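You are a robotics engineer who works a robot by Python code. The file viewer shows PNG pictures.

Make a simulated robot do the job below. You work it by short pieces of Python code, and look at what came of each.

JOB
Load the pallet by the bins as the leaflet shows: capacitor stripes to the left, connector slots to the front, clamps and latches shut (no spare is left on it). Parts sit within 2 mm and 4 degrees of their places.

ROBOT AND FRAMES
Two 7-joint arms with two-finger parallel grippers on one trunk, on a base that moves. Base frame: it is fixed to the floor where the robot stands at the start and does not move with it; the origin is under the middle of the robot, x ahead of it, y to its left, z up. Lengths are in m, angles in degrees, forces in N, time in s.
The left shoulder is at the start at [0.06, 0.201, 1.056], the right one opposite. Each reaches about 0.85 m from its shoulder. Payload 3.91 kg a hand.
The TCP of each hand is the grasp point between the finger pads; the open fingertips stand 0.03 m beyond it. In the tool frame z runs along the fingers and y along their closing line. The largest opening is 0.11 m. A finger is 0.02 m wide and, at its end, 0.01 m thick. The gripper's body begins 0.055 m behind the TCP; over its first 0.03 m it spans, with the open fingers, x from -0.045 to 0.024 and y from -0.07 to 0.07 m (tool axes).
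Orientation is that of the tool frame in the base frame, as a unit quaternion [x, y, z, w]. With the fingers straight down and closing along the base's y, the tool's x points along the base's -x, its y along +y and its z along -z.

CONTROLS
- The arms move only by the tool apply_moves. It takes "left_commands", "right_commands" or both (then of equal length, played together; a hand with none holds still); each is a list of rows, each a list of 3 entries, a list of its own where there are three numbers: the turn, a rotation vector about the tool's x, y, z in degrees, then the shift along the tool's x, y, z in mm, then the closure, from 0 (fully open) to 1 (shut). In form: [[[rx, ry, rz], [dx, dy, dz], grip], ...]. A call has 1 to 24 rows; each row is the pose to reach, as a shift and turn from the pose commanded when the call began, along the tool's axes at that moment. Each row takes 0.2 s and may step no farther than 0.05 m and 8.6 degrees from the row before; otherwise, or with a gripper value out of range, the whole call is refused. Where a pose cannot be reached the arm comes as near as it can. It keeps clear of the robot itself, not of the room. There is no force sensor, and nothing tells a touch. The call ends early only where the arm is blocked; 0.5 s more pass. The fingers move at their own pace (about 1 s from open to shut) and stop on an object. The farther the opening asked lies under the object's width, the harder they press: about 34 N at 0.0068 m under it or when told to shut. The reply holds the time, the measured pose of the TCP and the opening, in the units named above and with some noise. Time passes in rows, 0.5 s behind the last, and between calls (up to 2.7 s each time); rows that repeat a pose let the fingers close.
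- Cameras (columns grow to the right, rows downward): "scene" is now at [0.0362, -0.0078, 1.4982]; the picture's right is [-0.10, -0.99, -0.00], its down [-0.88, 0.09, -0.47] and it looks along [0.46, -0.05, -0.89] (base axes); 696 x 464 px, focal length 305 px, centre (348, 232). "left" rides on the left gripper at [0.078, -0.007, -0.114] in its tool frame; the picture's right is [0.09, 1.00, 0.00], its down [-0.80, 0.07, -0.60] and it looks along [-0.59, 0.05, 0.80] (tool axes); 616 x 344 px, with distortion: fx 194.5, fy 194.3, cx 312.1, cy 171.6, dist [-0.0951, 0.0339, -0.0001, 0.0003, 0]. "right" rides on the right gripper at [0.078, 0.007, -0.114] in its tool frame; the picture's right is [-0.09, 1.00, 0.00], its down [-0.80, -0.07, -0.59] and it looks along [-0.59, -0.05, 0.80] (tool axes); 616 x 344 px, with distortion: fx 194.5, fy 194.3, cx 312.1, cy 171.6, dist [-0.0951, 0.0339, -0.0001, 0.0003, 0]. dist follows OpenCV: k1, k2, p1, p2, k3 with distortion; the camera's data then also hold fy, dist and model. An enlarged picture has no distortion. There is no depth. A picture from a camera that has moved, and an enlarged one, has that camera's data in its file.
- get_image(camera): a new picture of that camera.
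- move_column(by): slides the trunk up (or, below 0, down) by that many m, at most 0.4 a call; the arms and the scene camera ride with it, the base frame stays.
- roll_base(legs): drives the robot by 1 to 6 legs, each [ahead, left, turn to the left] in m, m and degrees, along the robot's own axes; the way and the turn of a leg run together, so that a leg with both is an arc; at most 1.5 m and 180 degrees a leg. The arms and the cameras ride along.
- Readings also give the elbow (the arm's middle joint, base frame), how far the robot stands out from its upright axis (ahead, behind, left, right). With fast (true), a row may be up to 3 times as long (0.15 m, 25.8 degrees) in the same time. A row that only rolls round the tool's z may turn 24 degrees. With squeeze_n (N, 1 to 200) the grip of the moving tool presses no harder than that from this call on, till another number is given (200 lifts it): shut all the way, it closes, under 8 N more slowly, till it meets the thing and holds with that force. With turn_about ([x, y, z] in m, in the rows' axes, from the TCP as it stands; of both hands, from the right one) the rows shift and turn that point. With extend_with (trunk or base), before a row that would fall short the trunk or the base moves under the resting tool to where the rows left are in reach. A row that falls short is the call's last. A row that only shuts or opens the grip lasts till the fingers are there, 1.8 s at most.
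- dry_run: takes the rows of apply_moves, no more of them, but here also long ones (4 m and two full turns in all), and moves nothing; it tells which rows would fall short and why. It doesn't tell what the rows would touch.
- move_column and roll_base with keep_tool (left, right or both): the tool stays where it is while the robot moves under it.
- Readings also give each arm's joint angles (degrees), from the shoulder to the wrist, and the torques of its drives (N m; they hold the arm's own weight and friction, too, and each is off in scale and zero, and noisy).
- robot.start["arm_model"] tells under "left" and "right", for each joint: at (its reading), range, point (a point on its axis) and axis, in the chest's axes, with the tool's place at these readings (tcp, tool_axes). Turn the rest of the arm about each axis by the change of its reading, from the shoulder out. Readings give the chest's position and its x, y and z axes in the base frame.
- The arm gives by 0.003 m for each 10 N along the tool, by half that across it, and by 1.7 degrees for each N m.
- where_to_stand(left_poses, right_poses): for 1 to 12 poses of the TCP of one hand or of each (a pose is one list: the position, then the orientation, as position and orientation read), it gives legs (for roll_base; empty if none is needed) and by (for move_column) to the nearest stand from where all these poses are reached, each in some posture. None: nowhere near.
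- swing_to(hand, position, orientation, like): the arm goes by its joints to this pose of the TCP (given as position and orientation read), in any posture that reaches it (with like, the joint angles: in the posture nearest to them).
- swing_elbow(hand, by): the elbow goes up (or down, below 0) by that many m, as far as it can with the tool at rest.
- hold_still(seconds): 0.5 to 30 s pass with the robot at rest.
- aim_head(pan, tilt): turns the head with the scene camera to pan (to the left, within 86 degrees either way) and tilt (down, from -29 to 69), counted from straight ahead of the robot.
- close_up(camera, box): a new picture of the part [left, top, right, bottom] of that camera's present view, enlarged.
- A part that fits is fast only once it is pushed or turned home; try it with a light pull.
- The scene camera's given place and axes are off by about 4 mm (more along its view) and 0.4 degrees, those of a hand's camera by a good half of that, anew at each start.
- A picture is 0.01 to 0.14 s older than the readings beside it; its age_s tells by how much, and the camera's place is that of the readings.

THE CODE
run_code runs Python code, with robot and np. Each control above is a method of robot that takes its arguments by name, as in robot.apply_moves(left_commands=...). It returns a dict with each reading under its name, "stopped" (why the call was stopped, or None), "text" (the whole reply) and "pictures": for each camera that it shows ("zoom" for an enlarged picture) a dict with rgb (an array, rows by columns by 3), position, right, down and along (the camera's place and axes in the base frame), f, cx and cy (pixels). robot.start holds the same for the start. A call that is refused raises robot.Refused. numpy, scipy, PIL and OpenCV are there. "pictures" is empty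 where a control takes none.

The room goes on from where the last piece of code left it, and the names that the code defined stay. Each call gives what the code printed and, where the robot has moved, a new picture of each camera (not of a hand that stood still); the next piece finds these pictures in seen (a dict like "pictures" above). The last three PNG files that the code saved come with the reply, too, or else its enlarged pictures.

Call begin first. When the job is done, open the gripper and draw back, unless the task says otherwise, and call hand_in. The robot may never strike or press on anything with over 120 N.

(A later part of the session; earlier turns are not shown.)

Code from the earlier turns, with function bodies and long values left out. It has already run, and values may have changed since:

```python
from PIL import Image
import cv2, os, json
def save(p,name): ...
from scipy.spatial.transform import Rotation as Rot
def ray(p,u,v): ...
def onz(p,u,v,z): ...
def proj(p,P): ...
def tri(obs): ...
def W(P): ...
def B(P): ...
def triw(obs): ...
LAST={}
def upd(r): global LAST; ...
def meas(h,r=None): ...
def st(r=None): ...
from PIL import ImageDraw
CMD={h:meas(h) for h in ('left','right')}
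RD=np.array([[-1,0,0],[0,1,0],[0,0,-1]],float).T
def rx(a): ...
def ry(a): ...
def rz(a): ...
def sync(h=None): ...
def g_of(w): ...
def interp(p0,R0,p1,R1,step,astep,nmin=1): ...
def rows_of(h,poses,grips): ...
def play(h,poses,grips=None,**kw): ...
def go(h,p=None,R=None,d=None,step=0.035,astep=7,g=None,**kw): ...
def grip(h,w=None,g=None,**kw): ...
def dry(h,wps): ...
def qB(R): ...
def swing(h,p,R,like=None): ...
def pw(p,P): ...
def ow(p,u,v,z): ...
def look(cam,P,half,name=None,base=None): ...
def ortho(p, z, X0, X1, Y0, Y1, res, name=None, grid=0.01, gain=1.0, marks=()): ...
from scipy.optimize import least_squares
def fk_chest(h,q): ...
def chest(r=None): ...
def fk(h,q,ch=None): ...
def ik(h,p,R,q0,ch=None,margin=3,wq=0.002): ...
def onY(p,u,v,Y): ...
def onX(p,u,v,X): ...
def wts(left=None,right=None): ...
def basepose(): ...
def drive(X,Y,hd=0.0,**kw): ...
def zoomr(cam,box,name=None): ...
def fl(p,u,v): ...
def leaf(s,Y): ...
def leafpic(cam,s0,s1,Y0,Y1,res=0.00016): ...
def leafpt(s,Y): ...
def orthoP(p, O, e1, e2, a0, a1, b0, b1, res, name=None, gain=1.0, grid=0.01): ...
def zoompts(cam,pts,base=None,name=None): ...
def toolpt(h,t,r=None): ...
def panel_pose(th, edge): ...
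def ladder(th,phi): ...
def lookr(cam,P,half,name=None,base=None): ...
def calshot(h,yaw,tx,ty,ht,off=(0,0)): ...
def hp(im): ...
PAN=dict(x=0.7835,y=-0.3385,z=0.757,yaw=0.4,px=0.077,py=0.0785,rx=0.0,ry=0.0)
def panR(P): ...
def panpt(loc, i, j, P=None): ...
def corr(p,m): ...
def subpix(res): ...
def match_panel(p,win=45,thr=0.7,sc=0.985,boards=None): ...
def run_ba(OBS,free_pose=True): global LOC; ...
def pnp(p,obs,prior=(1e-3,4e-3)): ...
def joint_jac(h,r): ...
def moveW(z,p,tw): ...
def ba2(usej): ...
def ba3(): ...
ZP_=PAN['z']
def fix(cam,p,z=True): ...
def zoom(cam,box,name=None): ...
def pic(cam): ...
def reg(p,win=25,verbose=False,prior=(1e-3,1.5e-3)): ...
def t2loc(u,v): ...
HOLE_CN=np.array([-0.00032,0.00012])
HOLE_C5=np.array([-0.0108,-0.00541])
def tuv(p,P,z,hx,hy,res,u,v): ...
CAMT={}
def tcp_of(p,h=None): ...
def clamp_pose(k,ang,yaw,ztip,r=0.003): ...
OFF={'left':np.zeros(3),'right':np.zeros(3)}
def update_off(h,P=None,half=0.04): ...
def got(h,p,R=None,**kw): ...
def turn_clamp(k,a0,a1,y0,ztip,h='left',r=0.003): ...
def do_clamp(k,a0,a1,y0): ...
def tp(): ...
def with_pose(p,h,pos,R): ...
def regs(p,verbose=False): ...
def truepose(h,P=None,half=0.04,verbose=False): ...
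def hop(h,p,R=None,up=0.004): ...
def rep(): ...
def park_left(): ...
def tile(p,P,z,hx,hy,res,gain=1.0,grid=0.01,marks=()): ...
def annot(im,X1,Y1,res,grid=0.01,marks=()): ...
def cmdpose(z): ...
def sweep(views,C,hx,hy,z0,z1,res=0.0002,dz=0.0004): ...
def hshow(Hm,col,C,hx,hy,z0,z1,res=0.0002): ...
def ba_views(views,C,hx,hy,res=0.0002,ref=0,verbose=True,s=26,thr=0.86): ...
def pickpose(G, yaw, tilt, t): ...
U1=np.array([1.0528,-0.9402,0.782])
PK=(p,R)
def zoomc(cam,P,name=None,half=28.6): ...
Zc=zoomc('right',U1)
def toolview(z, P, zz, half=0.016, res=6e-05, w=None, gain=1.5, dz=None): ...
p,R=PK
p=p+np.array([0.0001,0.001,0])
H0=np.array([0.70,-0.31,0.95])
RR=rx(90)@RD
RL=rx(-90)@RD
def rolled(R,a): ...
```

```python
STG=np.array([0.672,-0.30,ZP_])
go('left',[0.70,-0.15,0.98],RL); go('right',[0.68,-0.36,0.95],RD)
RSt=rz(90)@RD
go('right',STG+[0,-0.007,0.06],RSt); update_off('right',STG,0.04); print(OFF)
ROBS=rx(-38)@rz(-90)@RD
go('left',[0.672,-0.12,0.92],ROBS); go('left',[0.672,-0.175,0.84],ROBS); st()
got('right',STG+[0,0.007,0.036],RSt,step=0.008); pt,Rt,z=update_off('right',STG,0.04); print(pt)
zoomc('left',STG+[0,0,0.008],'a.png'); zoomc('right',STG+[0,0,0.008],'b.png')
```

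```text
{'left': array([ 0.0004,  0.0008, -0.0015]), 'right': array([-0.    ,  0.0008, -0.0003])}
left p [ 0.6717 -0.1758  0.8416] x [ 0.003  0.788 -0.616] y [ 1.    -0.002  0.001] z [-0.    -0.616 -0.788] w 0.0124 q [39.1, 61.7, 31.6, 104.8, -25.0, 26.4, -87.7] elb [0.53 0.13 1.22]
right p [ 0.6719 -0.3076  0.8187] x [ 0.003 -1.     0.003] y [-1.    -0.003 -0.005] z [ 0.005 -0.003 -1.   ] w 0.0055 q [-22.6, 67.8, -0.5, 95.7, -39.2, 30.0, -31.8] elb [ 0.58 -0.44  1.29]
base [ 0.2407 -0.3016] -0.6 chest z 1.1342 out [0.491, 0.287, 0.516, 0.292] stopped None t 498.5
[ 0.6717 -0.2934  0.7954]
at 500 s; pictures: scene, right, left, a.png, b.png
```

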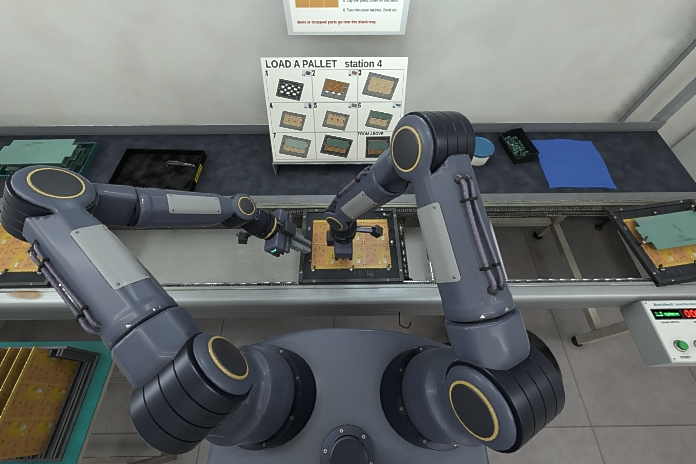

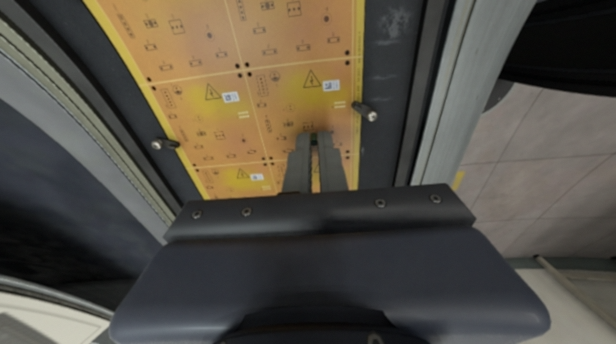

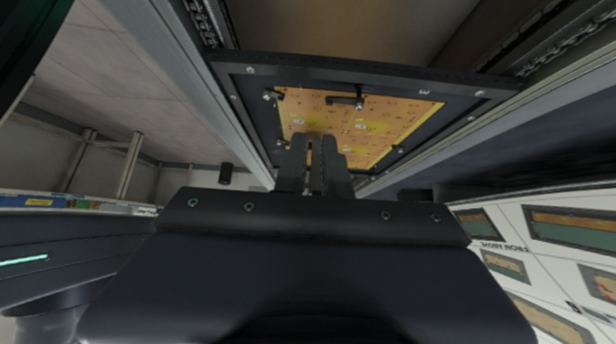

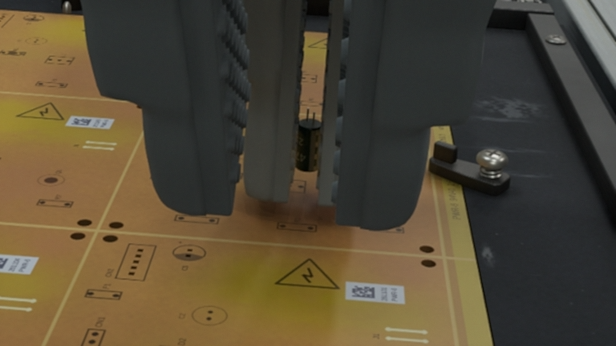

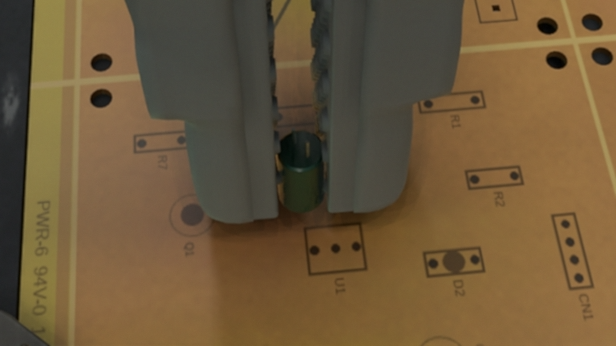

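```python
got('right',STG+[0,0.007,0.0308],RSt,step=0.002); pt,Rt,z=update_off('right',STG,0.04); print(pt)
def crop(z,P,hw=100,hh=70,s=2,gain=1.3):
    uv=pw(z,P); M=np.array([[s,0,hw*s-uv[0]*s],[0,s,hh*s-uv[1]*s]],float)
    if z['cam']!='scene': M=np.array([[-s,0,hw*s+uv[0]*s],[0,-s,hh*s+uv[1]*s]],float)
    im=cv2.warpAffine(z['rgb'],M,(int(2*hw*s),int(2*hh*s)),flags=cv2.INTER_CUBIC)
    return (255*(im/255.)**(1/gain)).astype(np.uint8)
def duo(P,s=2,hw=80,hh=70): return np.vstack([crop(zoomc(c,P),P,hw,hh,s) for c in ('left','right')])
PV=STG+[0,0,0.008]; T=[duo(PV)]
print(grip('right',0.0105,squeeze_n=5)); T.append(duo(PV))
go('right',d=[0,0,0.0062],step=0.002); pt,Rt,z=update_off('right',STG,0.04); print(pt); T.append(duo(PV))
save(np.hstack(T),'a.png')
```

```text
[ 0.6725 -0.2927  0.791 ]
0.011
[ 0.6719 -0.293   0.7966]
at 503 s; pictures: scene, right, a.png
```

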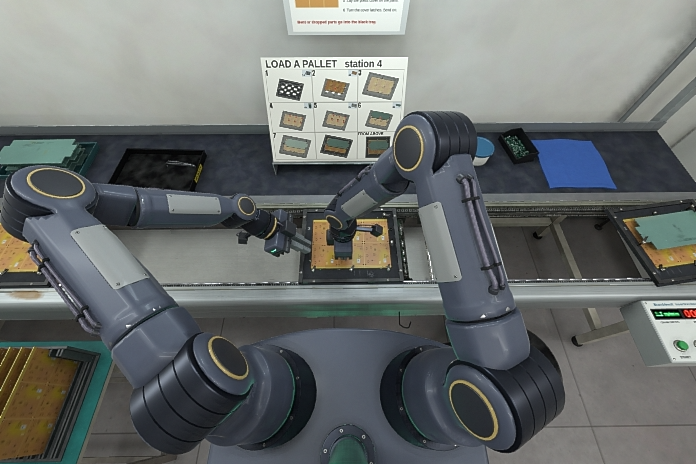

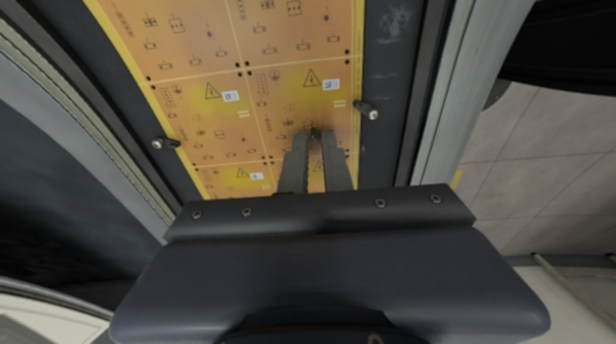

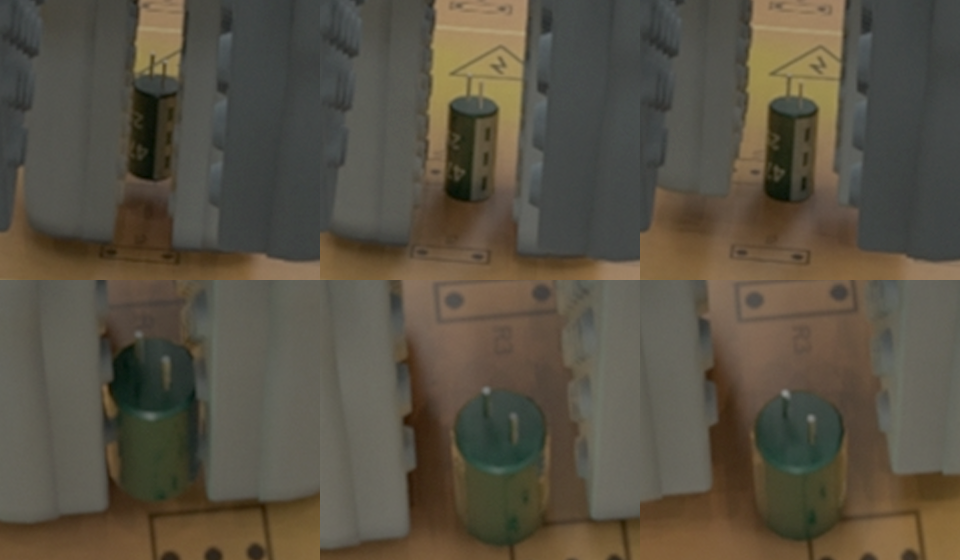

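```python
T=[]
print(grip('right',0.0,squeeze_n=5)); T.append(duo(PV))
upd(robot.hold_still(seconds=1)); print(LAST['right_width']); T.append(duo(PV))
go('right',d=[0,0,0.004],step=0.002);  print(LAST['right_width']); T.append(duo(PV))
save(np.hstack(T),'a.png')
```

```text
0.0055
0.0055
0.0055
at 506 s; pictures: scene, right, a.png
```

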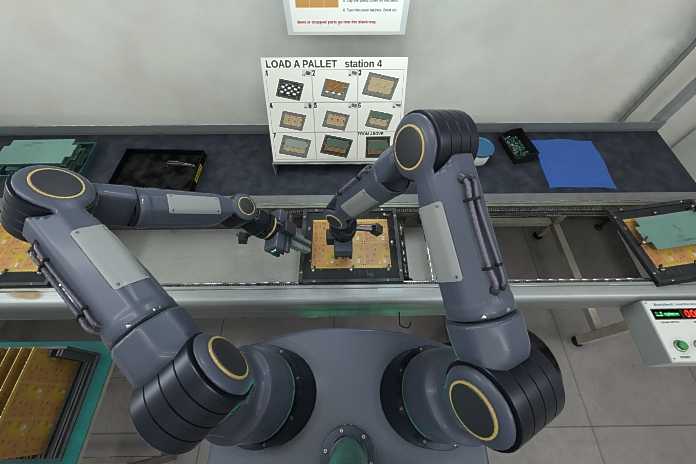

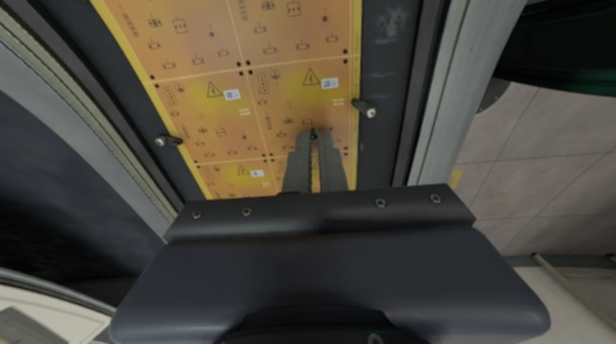

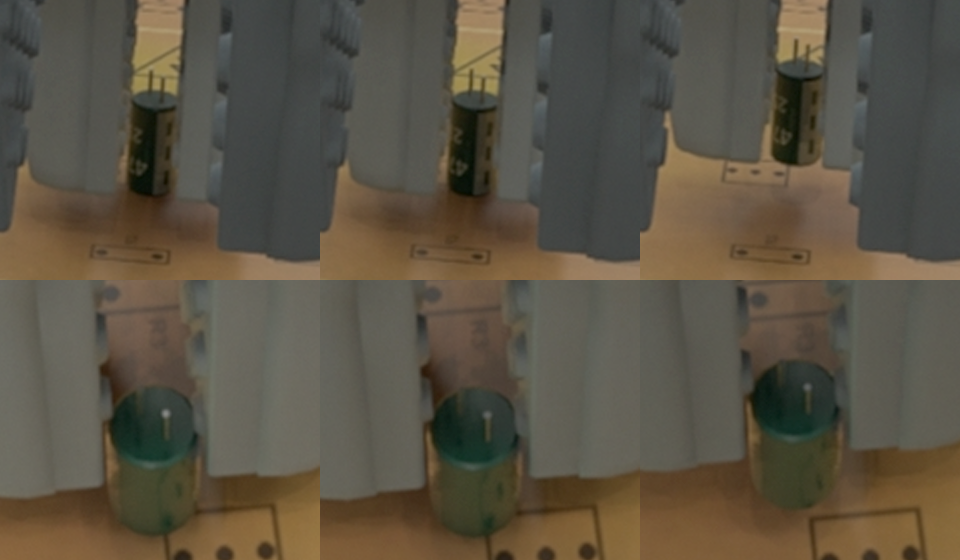

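```python
go('right',d=[0,0,0.05],step=0.015)
go('left',[0.70,-0.15,0.95],RL)
go('right',[0.69,-0.36,0.93],RD)
go('right',H0-RR[:,2]*0.03,RR)
q=LAST['right_joint angles']; print(q)
for rho in (-150,-100,100,210):
    print(rho,dry('right',[(H0-RR[:,2]*0.03,RR@rz(rho*s)) for s in (0.33,0.66,1)])[:150])
for rho in (150,50,-50,-150):
    print('L',rho,dry('left',[(H0-RL[:,2]*0.08,RL@rz(rho*s)) for s in (0.33,0.66,1)])[:150])
```

```text
[46.3, 80.7, 46.4, 93.9, 21.7, 48.0, -41.1]
-150 every row is in reach
-100 every row is in reach
100 every row is in reach
210 every row is in reach
L 150 every row is in reach
L 50 every row is in reach
L -50 every row is in reach
L -150 every row is in reach
at 517 s; pictures: scene, right, left
```

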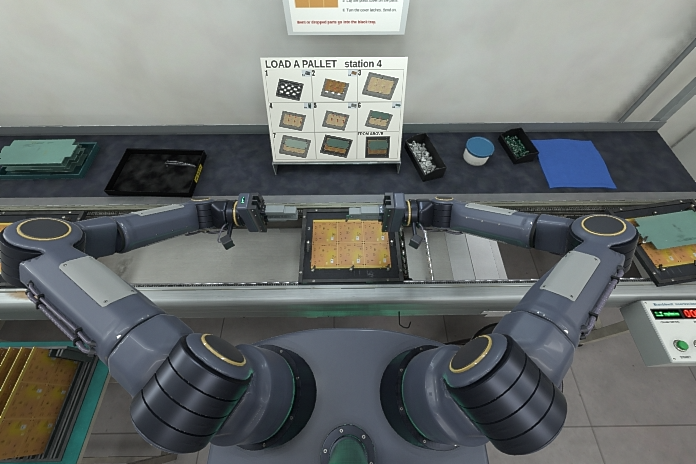

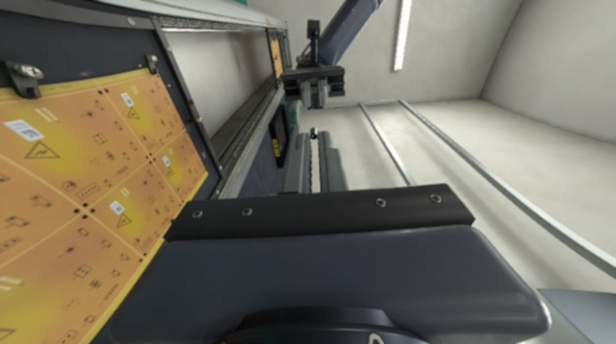

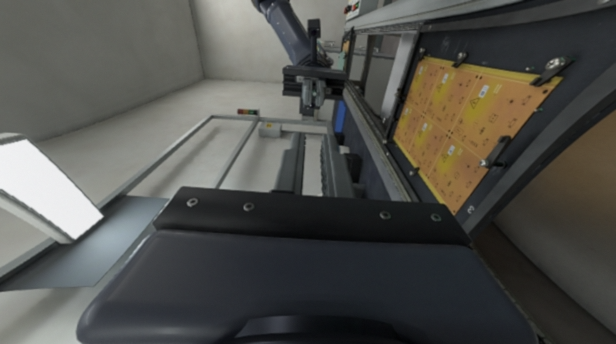

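```python
def roll(h,a,about=(0,0,0)):
    p0,R0=CMD[h]; c=p0+R0@np.array(about,float); n=int(np.ceil(abs(a)/8)); ps=[]
    for s in np.linspace(0,1,n+1)[1:]:
        R=R0@rz(a*s); ps.append((c-R@np.array(about,float),R))
    return play(h,ps)
roll('right',-150)
grip('left',0.0105)
TOPR=np.array([0.008,0,0.0368])
upd(robot.hold_still(seconds=0.5))
def both_meas(h):
    return 0.5*(CMD[h][0]+meas(h)[0]),meas(h)[1]
pR,RR_=both_meas('right'); TOP=pR+RR_@TOPR; print(TOP)
TL=np.array([-0.003,0,0.030])
go('left',TOP-RL@(TL+[0,0,0.03]),RL); go('left',TOP-RL@(TL+[0,0,0.006]),RL,step=0.008); upd(robot.hold_still(seconds=0.5))
def trio(P,s=2,hw=100,hh=85):
    zs=[zoomc(c,P,half=28.6 if c!='scene' else 38.6) for c in ('left','right','scene')]
    return zs,np.hstack([crop(z,P,hw,hh,s) for z in zs])
zs,im=trio(TOP); save(im,'a.png'); st()
```

```text
[ 0.7067 -0.3026  0.9463]
left p [ 0.7015 -0.2655  0.9448] x [-1.     0.002  0.004] y [-0.004  0.005 -1.   ] z [-0.002 -1.    -0.005] w 0.0103 q [44.2, 77.4, 41.0, 93.5, 29.6, 50.6, -46.9] elb [0.54 0.14 1.12]
right p [ 0.6998 -0.3391  0.951 ] x [ 0.866  0.001 -0.5  ] y [-0.5   -0.007 -0.866] z [-0.004  1.    -0.005] w 0.0055 q [59.5, 104.1, 74.1, 93.7, -30.1, 50.4, -152.2] elb [ 0.46 -0.74  0.96]
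base [ 0.2407 -0.3016] -0.6 chest z 1.1347 out [0.556, 0.287, 0.523, 0.519] stopped None t 526.1
at 526 s; pictures: scene, right, left, a.png
```

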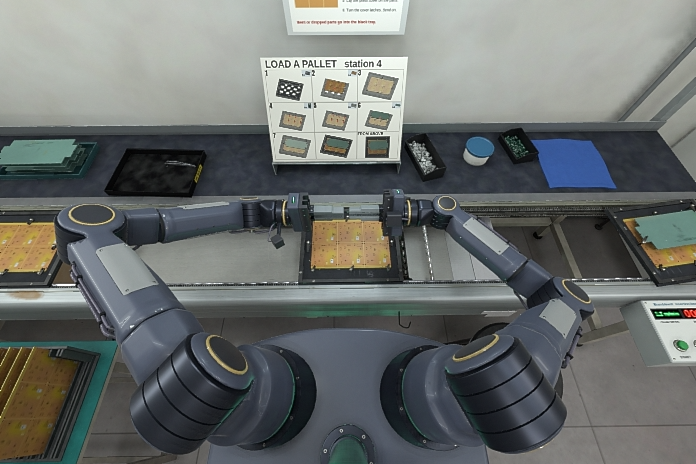

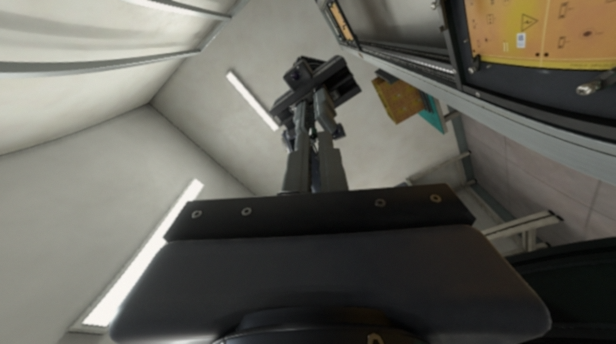

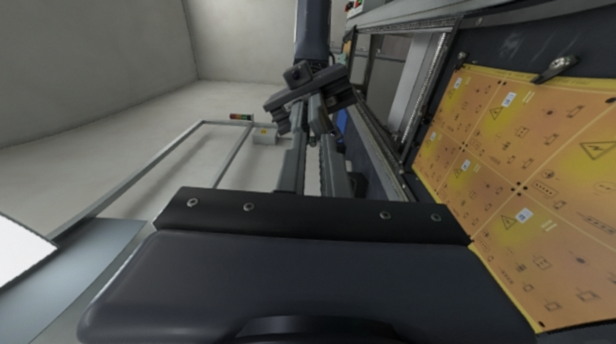

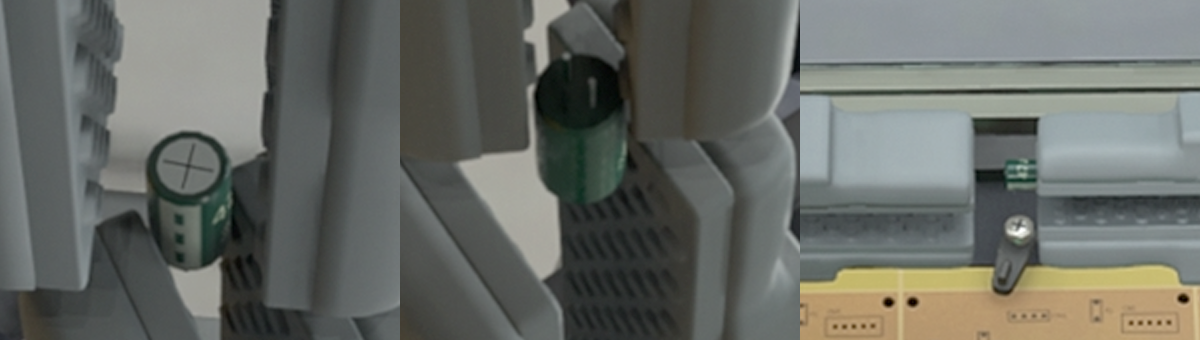

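```python
def unc(z,P,u,v,hw=100,hh=85,s=2):
    uv=pw(z,P); sg=-1 if z['cam']!='scene' else 1
    return (z,uv[0]+sg*(u-hw*s)/s,uv[1]+sg*(v-hh*s)/s)
def tray(z,u,v,frame=None):
    pt,Rt=frame or tcp_of(z); o,d=ray(z,u,v); return Rt.T@(W(o)-pt),Rt.T@W(d)
def tplane(o,d,ax,val): return o+d*(val-o[ax])/d[ax]
f=lambda u,v: tplane(*tray(*unc(zs[0],TOP,u,v)),2,0.0365)
c=f(189,165); a=f(185,188)-f(194,143); b=f(214,169)-f(164,161)
print(c,np.degrees(np.arctan2(a[1],a[0])),np.degrees(np.arctan2(b[1],b[0]))+90)
rl=(np.degrees(np.arctan2(a[1],a[0]))+np.degrees(np.arctan2(b[1],b[0]))+90)/2
p0,R0=CMD['left']; Cw=p0+R0@c; R1=R0@rz(rl)
go('left',Cw-R1@np.array([-0.003,0,0.034]),R1,step=0.002,astep=2)
go('left',Cw-R1@np.array([-0.003,0,0.0252]),R1,step=0.002); upd(robot.hold_still(seconds=0.5))
zs,im=trio(TOP); save(im,'a.png')
```

```text
[-0.0044  0.0001  0.0365] 4.889717692617471 5.056847422788437
at 529 s; pictures: scene, left, a.png
```

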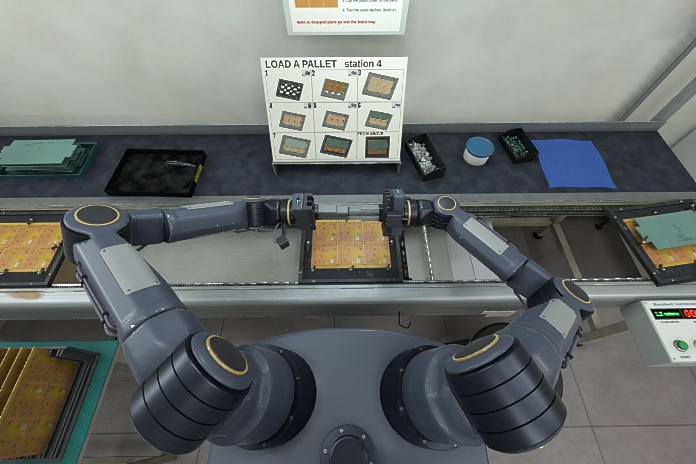

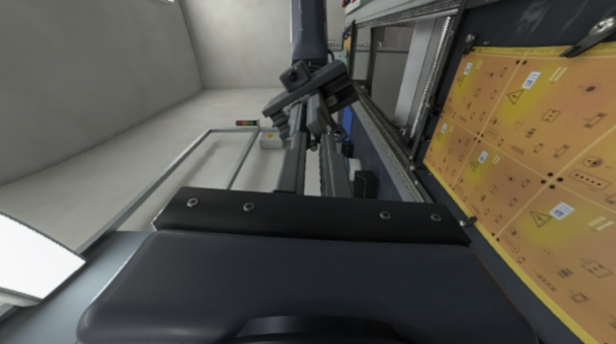

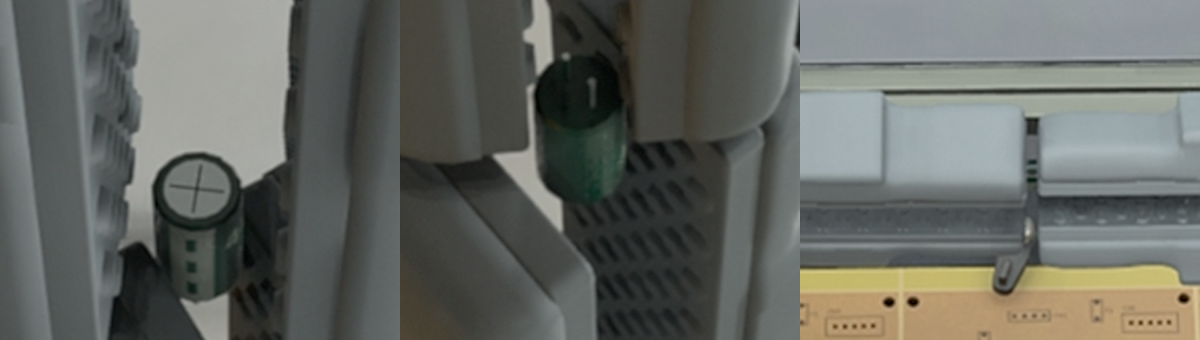

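```python
f=lambda u,v: tplane(*tray(*unc(zs[0],TOP,u,v)),2,0.0263)
c=f(197,189); print(c)
p0,R0=CMD['left']; go('left',p0+R0@np.array([0,c[1],0.0013]),step=0.002)
print(grip('left',0.0,squeeze_n=5))
zs,im1=trio(TOP)
print(grip('right',0.011))
p0,R0=CMD['right']; go('right',p0-R0[:,2]*0.02,step=0.004); print(LAST['left_width'])
zs,im=trio(TOP); save(np.vstack([im1,im]),'a.png')
```

```text
[-0.0024  0.0007  0.0263]
0.0057
0.0107
0.0058
at 533 s; pictures: scene, right, left, a.png
```

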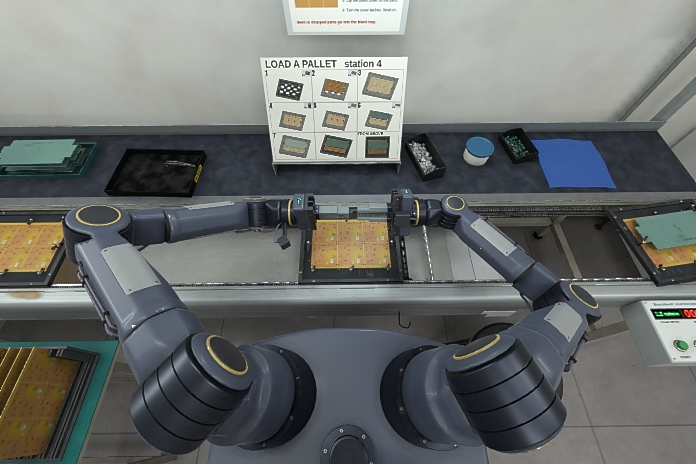

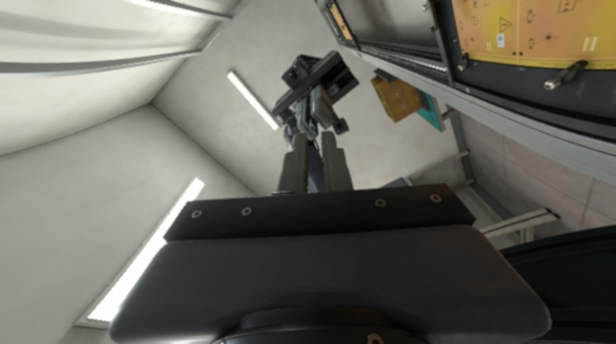

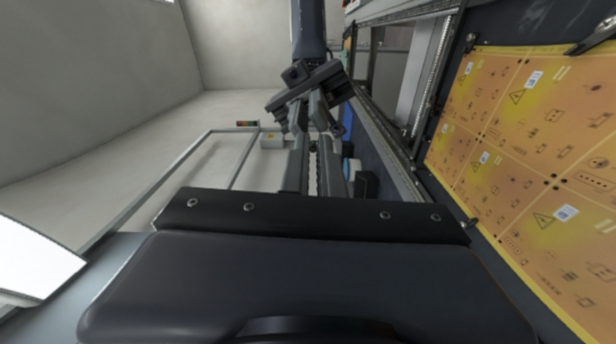

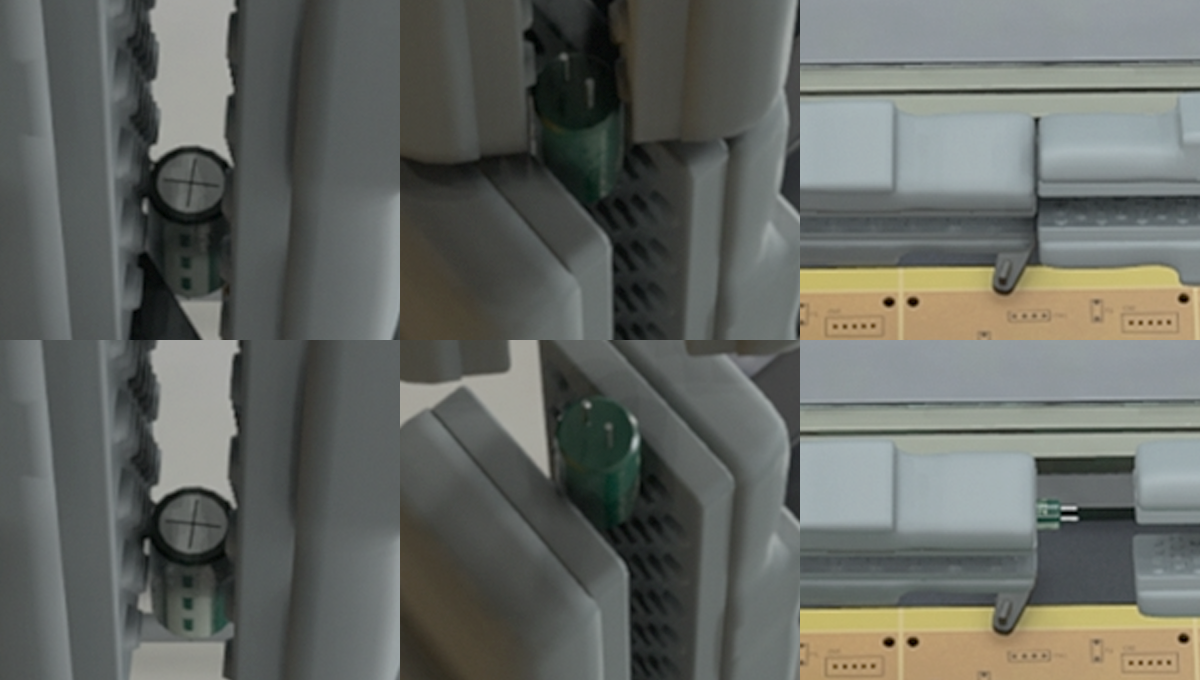

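```python
p0,R0=CMD['right']; go('right',p0-R0[:,2]*0.06)
roll('right',150); 
go('right',[0.64,-0.52,0.97],rz(45)@ry(-20)@RD)
RINS=rz(-90+PAN['yaw'])@RD
def hole(kind,i,j): return panpt(HOLE_C5 if kind=='C' else HOLE_CN,i,j)
def obs_pose(H,psi=45,dist=0.125,zt=0.083,tilt=38):
    d=np.array([np.cos(np.radians(psi)),np.sin(np.radians(psi)),0]); return H-dist*d+[0,0,zt],rz(psi)@ry(-tilt)@RD
HH=hole('C',1,0); LT=np.array([-0.003,0,0.0385])
go('left',[0.70,-0.26,0.93],RINS)
got('left',HH+[0,0,0.03]-RINS@LT,RINS)
print(dry('right',[obs_pose(HH)]))
go('right',*obs_pose(HH,dist=0.15,zt=0.11)); go('right',*obs_pose(HH)); 
update_off('left',HH+[0,0.012,0],0.035)
got('left',HH+[0,0,0.005]-RINS@LT,RINS,step=0.006); upd(robot.hold_still(seconds=0.5))
def views(H):
    zl=regs(zoomc('left',H+[0,0.012,0],half=34),True); zr=regs(zoomc('right',H+[-0.004,-0.004,0.0]),True); return zl,zr
zl,zr=views(HH); st()
save(np.hstack([crop(zl,HH+[0,0,0.004],70,60,4),crop(zr,HH+[0,0,0.004],70,60,4)]),'a.png')
```

```text
every row is in reach
reg 5 0.023 [-0.54  0.78  0.52] [ 0.04 -0.04  0.07]
reg 26 0.015 [-0.21  0.59  0.53] [ 0.05 -0.09 -0.01]
left p [ 0.6979 -0.344   0.8042] x [-0.01   1.    -0.006] y [1.    0.01  0.001] z [ 0.001 -0.006 -1.   ] w 0.0058 q [-21.1, 74.0, 4.4, 85.0, -40.6, 36.2, -30.2] elb [ 0.6  -0.19  1.26]
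right p [ 0.6088 -0.4357  0.8417] x [-0.554 -0.558 -0.618] y [-0.71   0.704  0.   ] z [ 0.435  0.439 -0.786] w 0.0107 q [10.0, 55.4, -5.2, 133.5, -30.4, -37.0, -33.6] elb [ 0.57 -0.62  1.3 ]
base [ 0.2407 -0.3016] -0.6 chest z 1.1337 out [0.518, 0.287, 0.292, 0.379] stopped None t 552.6
at 553 s; pictures: scene, right, left, a.png
```

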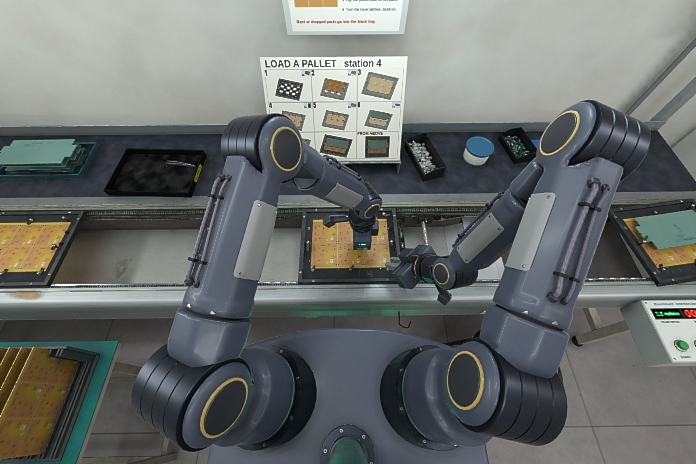

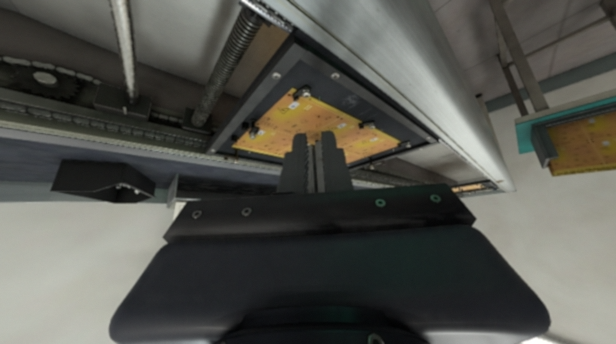

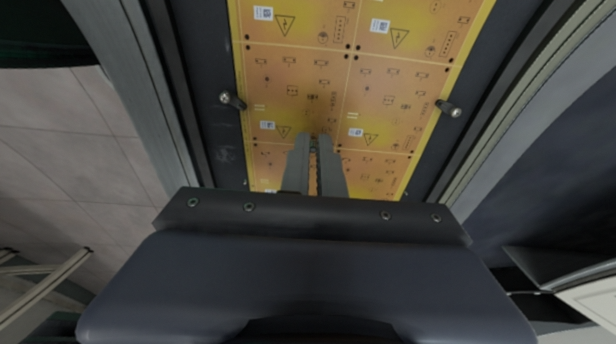

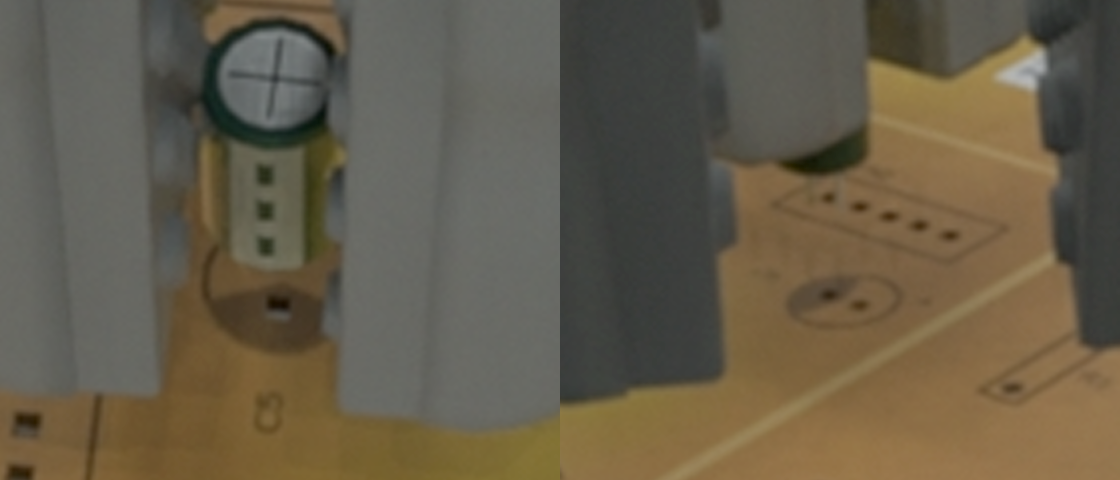

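```python
go('left',d=[0,0,0.005]); grip('right',0.11)
go('right',*obs_pose(HH,psi=70,dist=0.14,zt=0.10,tilt=40)); go('right',*obs_pose(HH,psi=90,dist=0.088,zt=0.068,tilt=45),step=0.015)
upd(robot.hold_still(seconds=0.5)); zl,zr=views(HH); st()
PCc=HH+[0,0,0.017]
save(np.hstack([crop(zl,PCc,60,65,5),crop(zr,PCc,60,65,5,gain=1.6)]),'a.png')
```

```text
reg 7 0.02 [0.3  0.94 0.72] [-0.01 -0.02  0.06]
reg 29 0.017 [-0.38  0.73 -0.44] [ 0.09 -0.12 -0.  ]
left p [ 0.6974 -0.3451  0.809 ] x [-0.01   1.    -0.006] y [1.    0.01  0.001] z [ 0.001 -0.006 -1.   ] w 0.0058 q [-21.1, 73.5, 4.6, 85.1, -40.4, 36.6, -30.3] elb [ 0.6  -0.18  1.27]
right p [ 0.6973 -0.4339  0.8264] x [ 0.003 -0.707 -0.707] y [-1.    -0.008  0.004] z [-0.009  0.707 -0.707] w 0.1095 q [12.3, 62.0, -5.8, 95.3, -132.7, -41.0, 32.7] elb [ 0.58 -0.62  1.26]
base [ 0.2407 -0.3016] -0.6 chest z 1.1348 out [0.532, 0.287, 0.291, 0.381] stopped None t 559.2
at 559 s; pictures: scene, right, left, a.png
```

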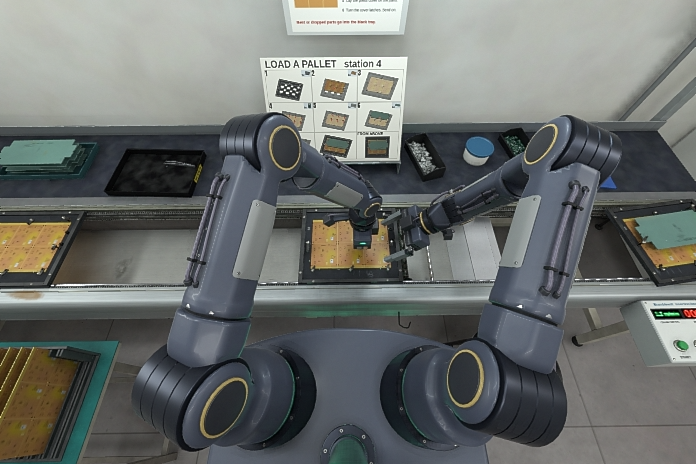

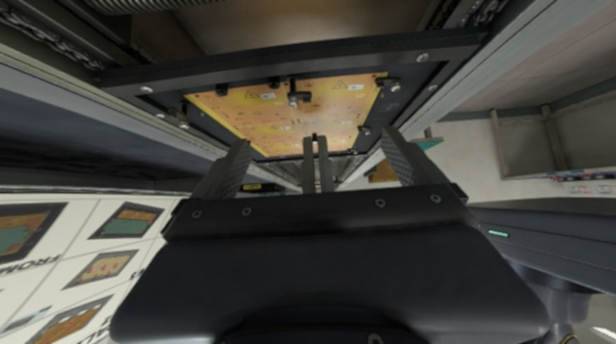

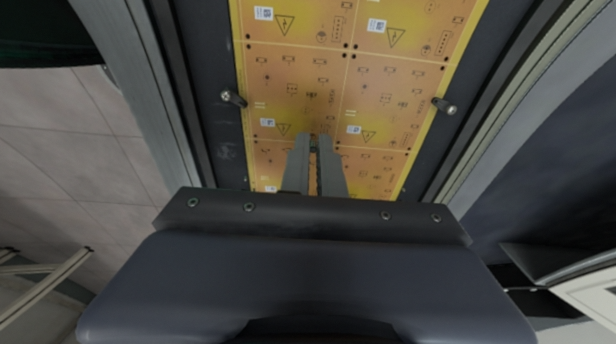

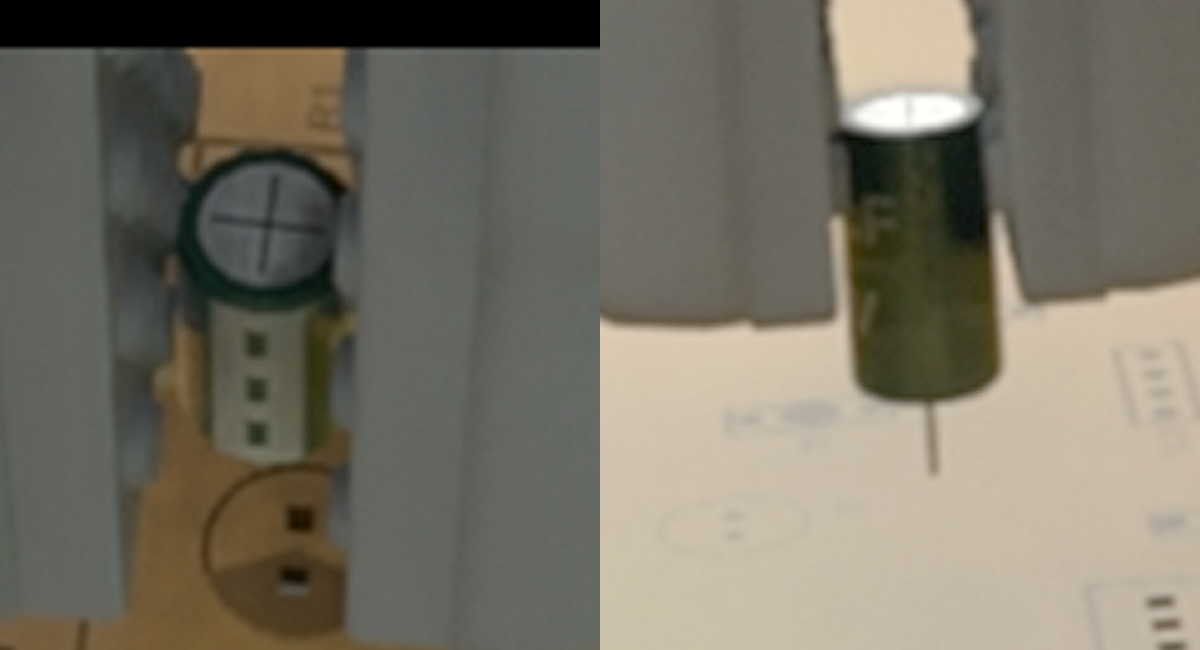

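```python
CAPM={'top':(0,0,0.011),'sb':(0.00315,0,0),'ob':(-0.00315,0,0),'tipo':(-0.00125,0,-0.0033),'tips':(0.00125,0,-0.0033)}
def fitpart(obs,p0,R0,prior=0.3):
    # obs: (model point, (picture,u,v), weight)
    def f(x):
        R=Rot.from_rotvec(x[3:]).as_matrix()@R0; out=[]
        for m,(z,u,v),w in obs:
            P=p0+x[:3]+R@np.array(m); d=np.linalg.norm(B(P)-z['position']); out.append((pw(z,P)-[u,v])*d/z['f']*1000*np.array(w))
        return np.r_[np.concatenate(out),x[3:]*prior]
    s=least_squares(f,np.zeros(6),x_scale=[1e-3]*3+[0.1]*3)
    print('fit res mm',f(s.x)[:-3].round(2)); return p0+s.x[:3],Rot.from_rotvec(s.x[3:]).as_matrix()@R0
L_=lambda u,v: unc(zl,PCc,u,v,60,65,5); R_=lambda u,v: unc(zr,PCc,u-600,v,60,65,5)
obs=[(CAPM['top'],L_(268,224),1),(CAPM['sb'],L_(258,463),1),(CAPM['top'],R_(911,113),1),(CAPM['ob'],R_(928,402),(0.5,1)),(CAPM['tipo'],R_(935,475),1),
 ((0.0021,0,0.011),L_(262,272),(1,0.1)),((-0.0021,0,0.011),L_(276,175),(1,0.1)),((0,0.0021,0.011),L_(323,229),(0.1,1)),((0,-0.0021,0.011),L_(212,219),(0.1,1))]
Pp,Rp=fitpart(obs,HH+[0,0,0.013],rz(90))
pt,Rt=tcp_of(zl); INH=(Rt.T@(Pp-pt),Rt.T@Rp); print(INH[0]*1000,INH[1]); print(Pp-HH,Rp)
```

```text
fit res mm [ 0.01 -0.03 -0.04  0.1   0.06 -0.18 -0.05 -0.11  0.02  0.28  0.05 -0.03  0.04  0.02 -0.03 -0.07  0.03  0.01]
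[-2.5447 -0.0937 34.9751] [[ 0.9995  0.0211  0.0255]
 [ 0.021  -0.9998  0.0042]
 [ 0.0256 -0.0037 -0.9997]]
[0.001  0.0007 0.0143] [[ 0.0127 -0.9999  0.0047]
 [ 0.9995  0.0128  0.0284]
 [-0.0284  0.0044  0.9996]]
at 559 s; pictures: none, as the robot has not moved
```

```python
CAPM['tipo']=(-0.00125,0,-0.0037); CAPM['tips']=(0.00125,0,-0.0037); obs[4]=(CAPM['tipo'],)+obs[4][1:]
Pp,Rp=fitpart(obs,HH+[0,0,0.013],rz(90)); INH=(Rt.T@(Pp-pt),Rt.T@Rp); print(INH[0]*1000,INH[1])
LEAD=0.0037; RGOAL=rz(90+PAN['yaw'])
def partnow(H,h='left'):
    p=pic(h); pt,Rt=tcp_of(p)
    z=regs(zoomc(h,H+Rt[:,0]*0.012,half=36)); pt,Rt=tcp_of(z); OFF[h]=pt-CMD[h][0]
    P=pt+Rt@INH[0]; R=Rt@INH[1]
    tip=P-R[:,2]*LEAD
    return tip-H,np.degrees(Rot.from_matrix(R@RGOAL.T).as_rotvec()),z
def nudge(d,rot=None,h='left',n=1):
    p0,R0=CMD[h]; tt=INH[0]-INH[1][:,2]*LEAD; c=p0+R0@tt+np.array(d)
    R=R0 if rot is None else Rot.from_rotvec(rot,degrees=True).as_matrix()@R0
    play(h,interp(p0,R0,c-R@tt,R,0.003,2,n)+[(c-R@tt,R)])
def servo(H,ht,tol=0.00012,ztol=0.0004,n=12,gain=0.8,rot=True):
    for it in range(n):
        e,a,z=partnow(H); print(it,(e*1000).round(2),a.round(1),z.get('reg'))
        d=np.array([0,0,ht])-e
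        if np.linalg.norm(d[:2])<tol and abs(d[2])<ztol and (not rot or np.abs(a).max()<0.8): return True,z
        nudge(d*(gain if np.linalg.norm(d)<0.002 else 1),-a if (rot and np.abs(a).max()>0.6) else None)
    return False,z
ok,z=servo(HH,0.003,tol=0.0005,ztol=0.001); ok,z=servo(HH,0.0008)
def both(H,dz=0.004,s=5,hw=60,hh=55):
    zl,zr=views(H); P=H+[0,0,dz]; return np.hstack([crop(zl,P,hw,hh,s),crop(zr,P,hw,hh,s,gain=1.3)])
save(both(HH),'a.png')
```

```text
fit res mm [ 0.01 -0.   -0.03  0.02  0.08 -0.07 -0.05  0.01  0.01  0.05  0.04 -0.03  0.04  0.02 -0.03 -0.04  0.03  0.03]
[-2.378  -0.0943 34.8719] [[ 0.9997  0.0206  0.0131]
 [ 0.0206 -0.9998  0.0039]
 [ 0.0132 -0.0036 -0.9999]]
0 [ 0.93  0.77 10.61] [-0.9  0.2 -1.2] 9
1 [-0.52 -1.29  3.37] [-0.1 -0.1 -0.2] 7
2 [-0.62  0.34  2.53] [-0.1 -0.1 -0.2] 7
3 [0.32 0.77 3.81] [-0.  -0.1 -0.2] 7
4 [-0.02  0.    3.13] [-0.  -0.  -0.2] 7
0 [-0.02  0.    3.13] [-0.  -0.  -0.2] 7
1 [0.8  0.27 0.29] [-0.1 -0.1 -0.2] 7
2 [-0.26 -0.31  0.6 ] [-0.1 -0.1 -0.2] 7
3 [-0.39 -0.06  0.84] [-0.1 -0.1 -0.2] 7
4 [-0.42 -0.07  0.79] [-0.1 -0.1 -0.2] 7
5 [ 0.42 -0.78  1.11] [-0.  -0.1 -0.2] 8
6 [0.21 0.09 0.92] [-0.1 -0.1 -0.2] 7
7 [ 0.16 -0.1   1.05] [-0.1 -0.1 -0.2] 7
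8 [ 0.13 -0.09  1.01] [-0.1 -0.1 -0.2] 7
9 [0.03 0.26 0.26] [ 0.1 -0.1 -0.2] 6
10 [-0.04  0.27  0.27] [ 0.1 -0.1 -0.2] 6
11 [-0.22 -0.2   1.03] [-0.  -0.1 -0.2] 7
reg 5 0.017 [-0.61  0.71  0.24] [ 0.02 -0.02  0.  ]
reg 24 0.019 [-0.35  0.68 -0.52] [ 0.09 -0.11  0.01]
at 568 s; pictures: scene, left, a.png
```

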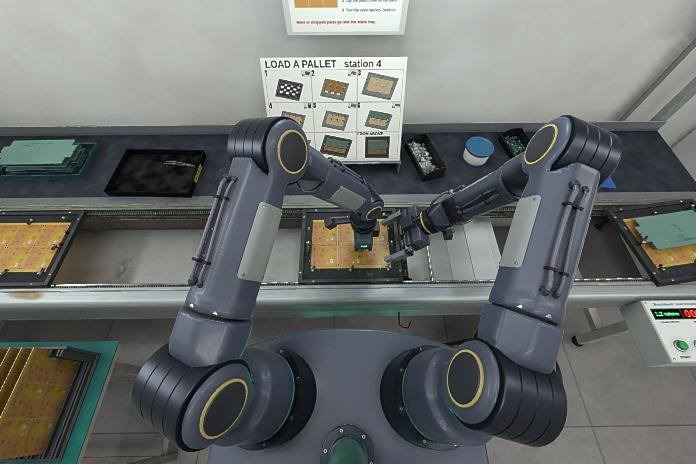

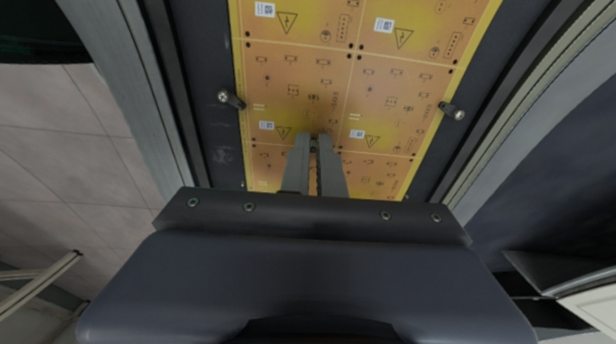

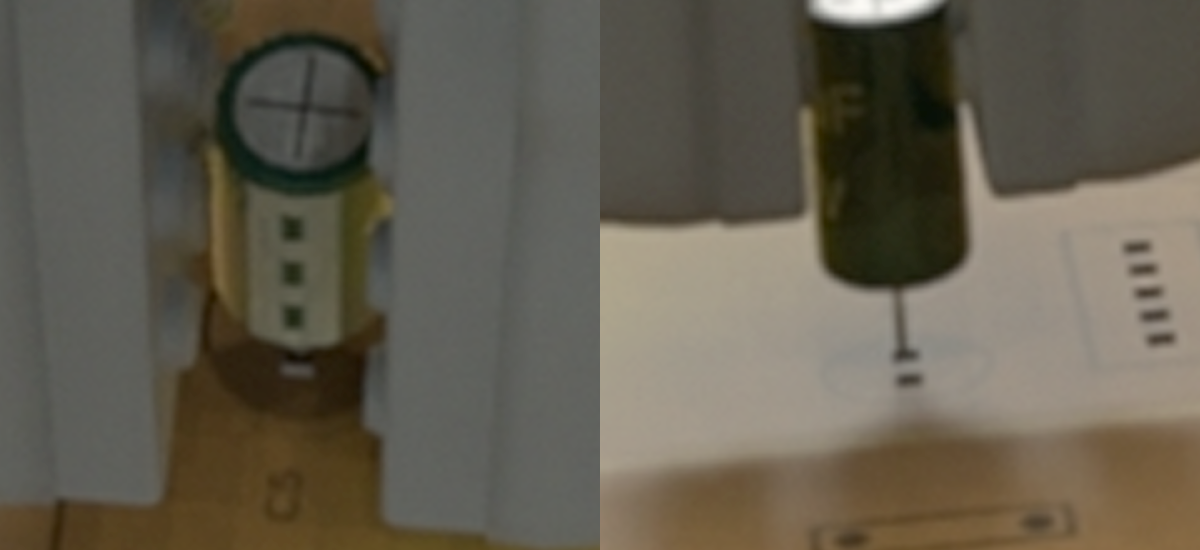

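```python
def handpatch(z,t=None,hw=22):
    # picture of the part in the hand's own frame
    pt,Rt=tcp_of(z); t=INH[0]+INH[1]@np.array([0,0,0.011]) if t is None else t
    g=np.arange(-hw*2,hw*2+1)*0.00007
    G=pt+(t+g[:,None,None]*np.array([1,0,0])+g[None,:,None]*np.array([0,-1,0]))@Rt.T
    uv=pw(z,G.reshape(-1,3)).reshape(len(g),len(g),2).astype(np.float32)
    return cv2.remap(z['rgb'],uv[...,0],uv[...,1],cv2.INTER_CUBIC)
def slip(z):
    a=cv2.cvtColor(handpatch(z,hw=40),cv2.COLOR_RGB2GRAY); m=subpix(cv2.matchTemplate(a,REFP,cv2.TM_CCOEFF_NORMED))
    if m is None: return None
    o=(a.shape[0]-REFP.shape[0])/2; return np.array([(m[1]-o)*0.07,-(m[0]-o)*0.07,m[2]]).round(2)
REFP=cv2.cvtColor(handpatch(zl,hw=17),cv2.COLOR_RGB2GRAY)
print(grip('left',0.0,squeeze_n=12))
for it in range(5):
    e,a,z=partnow(HH); print((e*1000).round(2),a.round(1),'slip',slip(z),'cmd z',((CMD['left'][0][2])*1000).round(2))
    if it<4: nudge([-0.5*e[0],-0.5*e[1],-0.0005])
save(both(HH),'a.png')
```

```text
0.0053
[-0.37  0.28  1.22] [ 0.  -0.  -0.2] slip [-0.07  0.07  0.9 ] cmd z 798.87
[ 0.46 -0.41  0.44] [-0.1  0.  -0.2] slip [-0.08  0.07  0.87] cmd z 798.37
[0.25 0.08 0.18] [-0.1  0.  -0.2] slip [-0.08  0.08  0.88] cmd z 797.87
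[ 0.13  0.29 -0.03] [-0.  -0.1 -0.2] slip [-0.09  0.07  0.86] cmd z 797.37
[-0.08 -0.37 -0.88] [ 0.1  0.  -0.2] slip [-0.07  0.08  0.89] cmd z 796.87
reg 5 0.019 [-0.06  0.47 -0.05] [ 0.03 -0.04  0.09]
reg 23 0.019 [-0.35  0.69 -0.53] [ 0.09 -0.11  0.01]
at 571 s; pictures: scene, a.png
```

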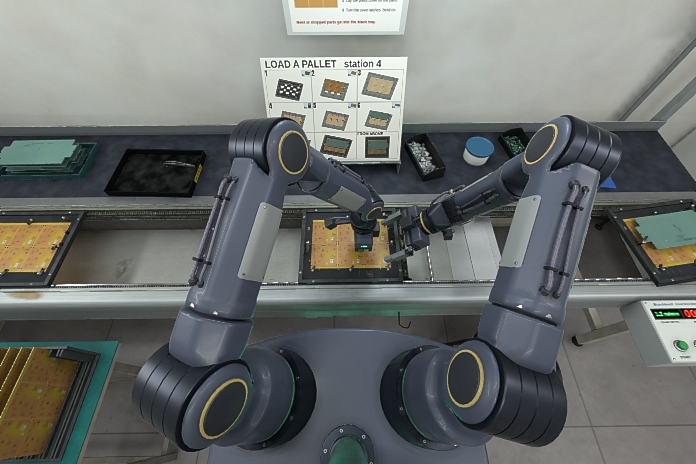

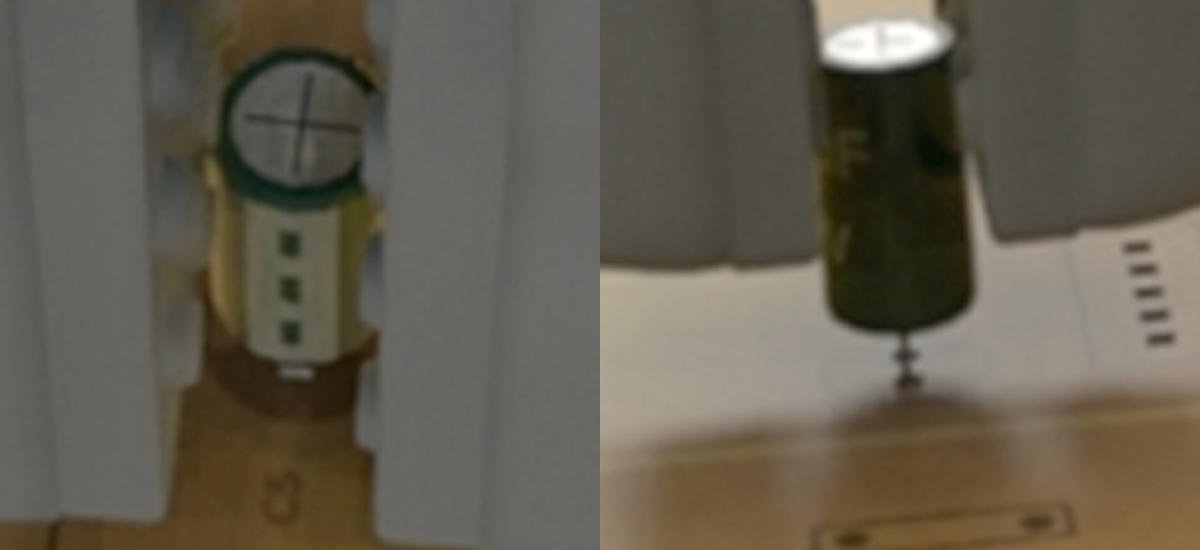

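```python
for it in range(5):
    nudge([-0.5*e[0],-0.5*e[1],-0.0007])
    e,a,z=partnow(HH); print((e*1000).round(2),a.round(1),'slip',slip(z),'cmd z',((CMD['left'][0][2])*1000).round(2))
save(both(HH),'a.png')
```

```text
[-0.17 -0.08 -1.62] [-0.  -0.  -0.2] slip [-0.1   0.06  0.86] cmd z 796.17
[-0.28  0.21 -2.43] [ 0.   0.  -0.2] slip [-0.08  0.08  0.87] cmd z 795.47
[ 0.24  0.22 -3.08] [-0.  -0.1 -0.2] slip [-0.1   0.06  0.85] cmd z 794.77
[-0.28 -0.38 -3.47] [-0.  -0.1 -0.1] slip [-0.08  0.07  0.87] cmd z 794.07
[-0.29 -0.38 -3.53] [-0.1 -0.1 -0.2] slip [-0.09  0.08  0.85] cmd z 793.37
reg 5 0.019 [0.3  0.13 0.19] [0.02 0.   0.01]
reg 22 0.015 [ 0.14  0.36 -0.51] [ 0.1  -0.04 -0.01]
at 574 s; pictures: scene, a.png
```

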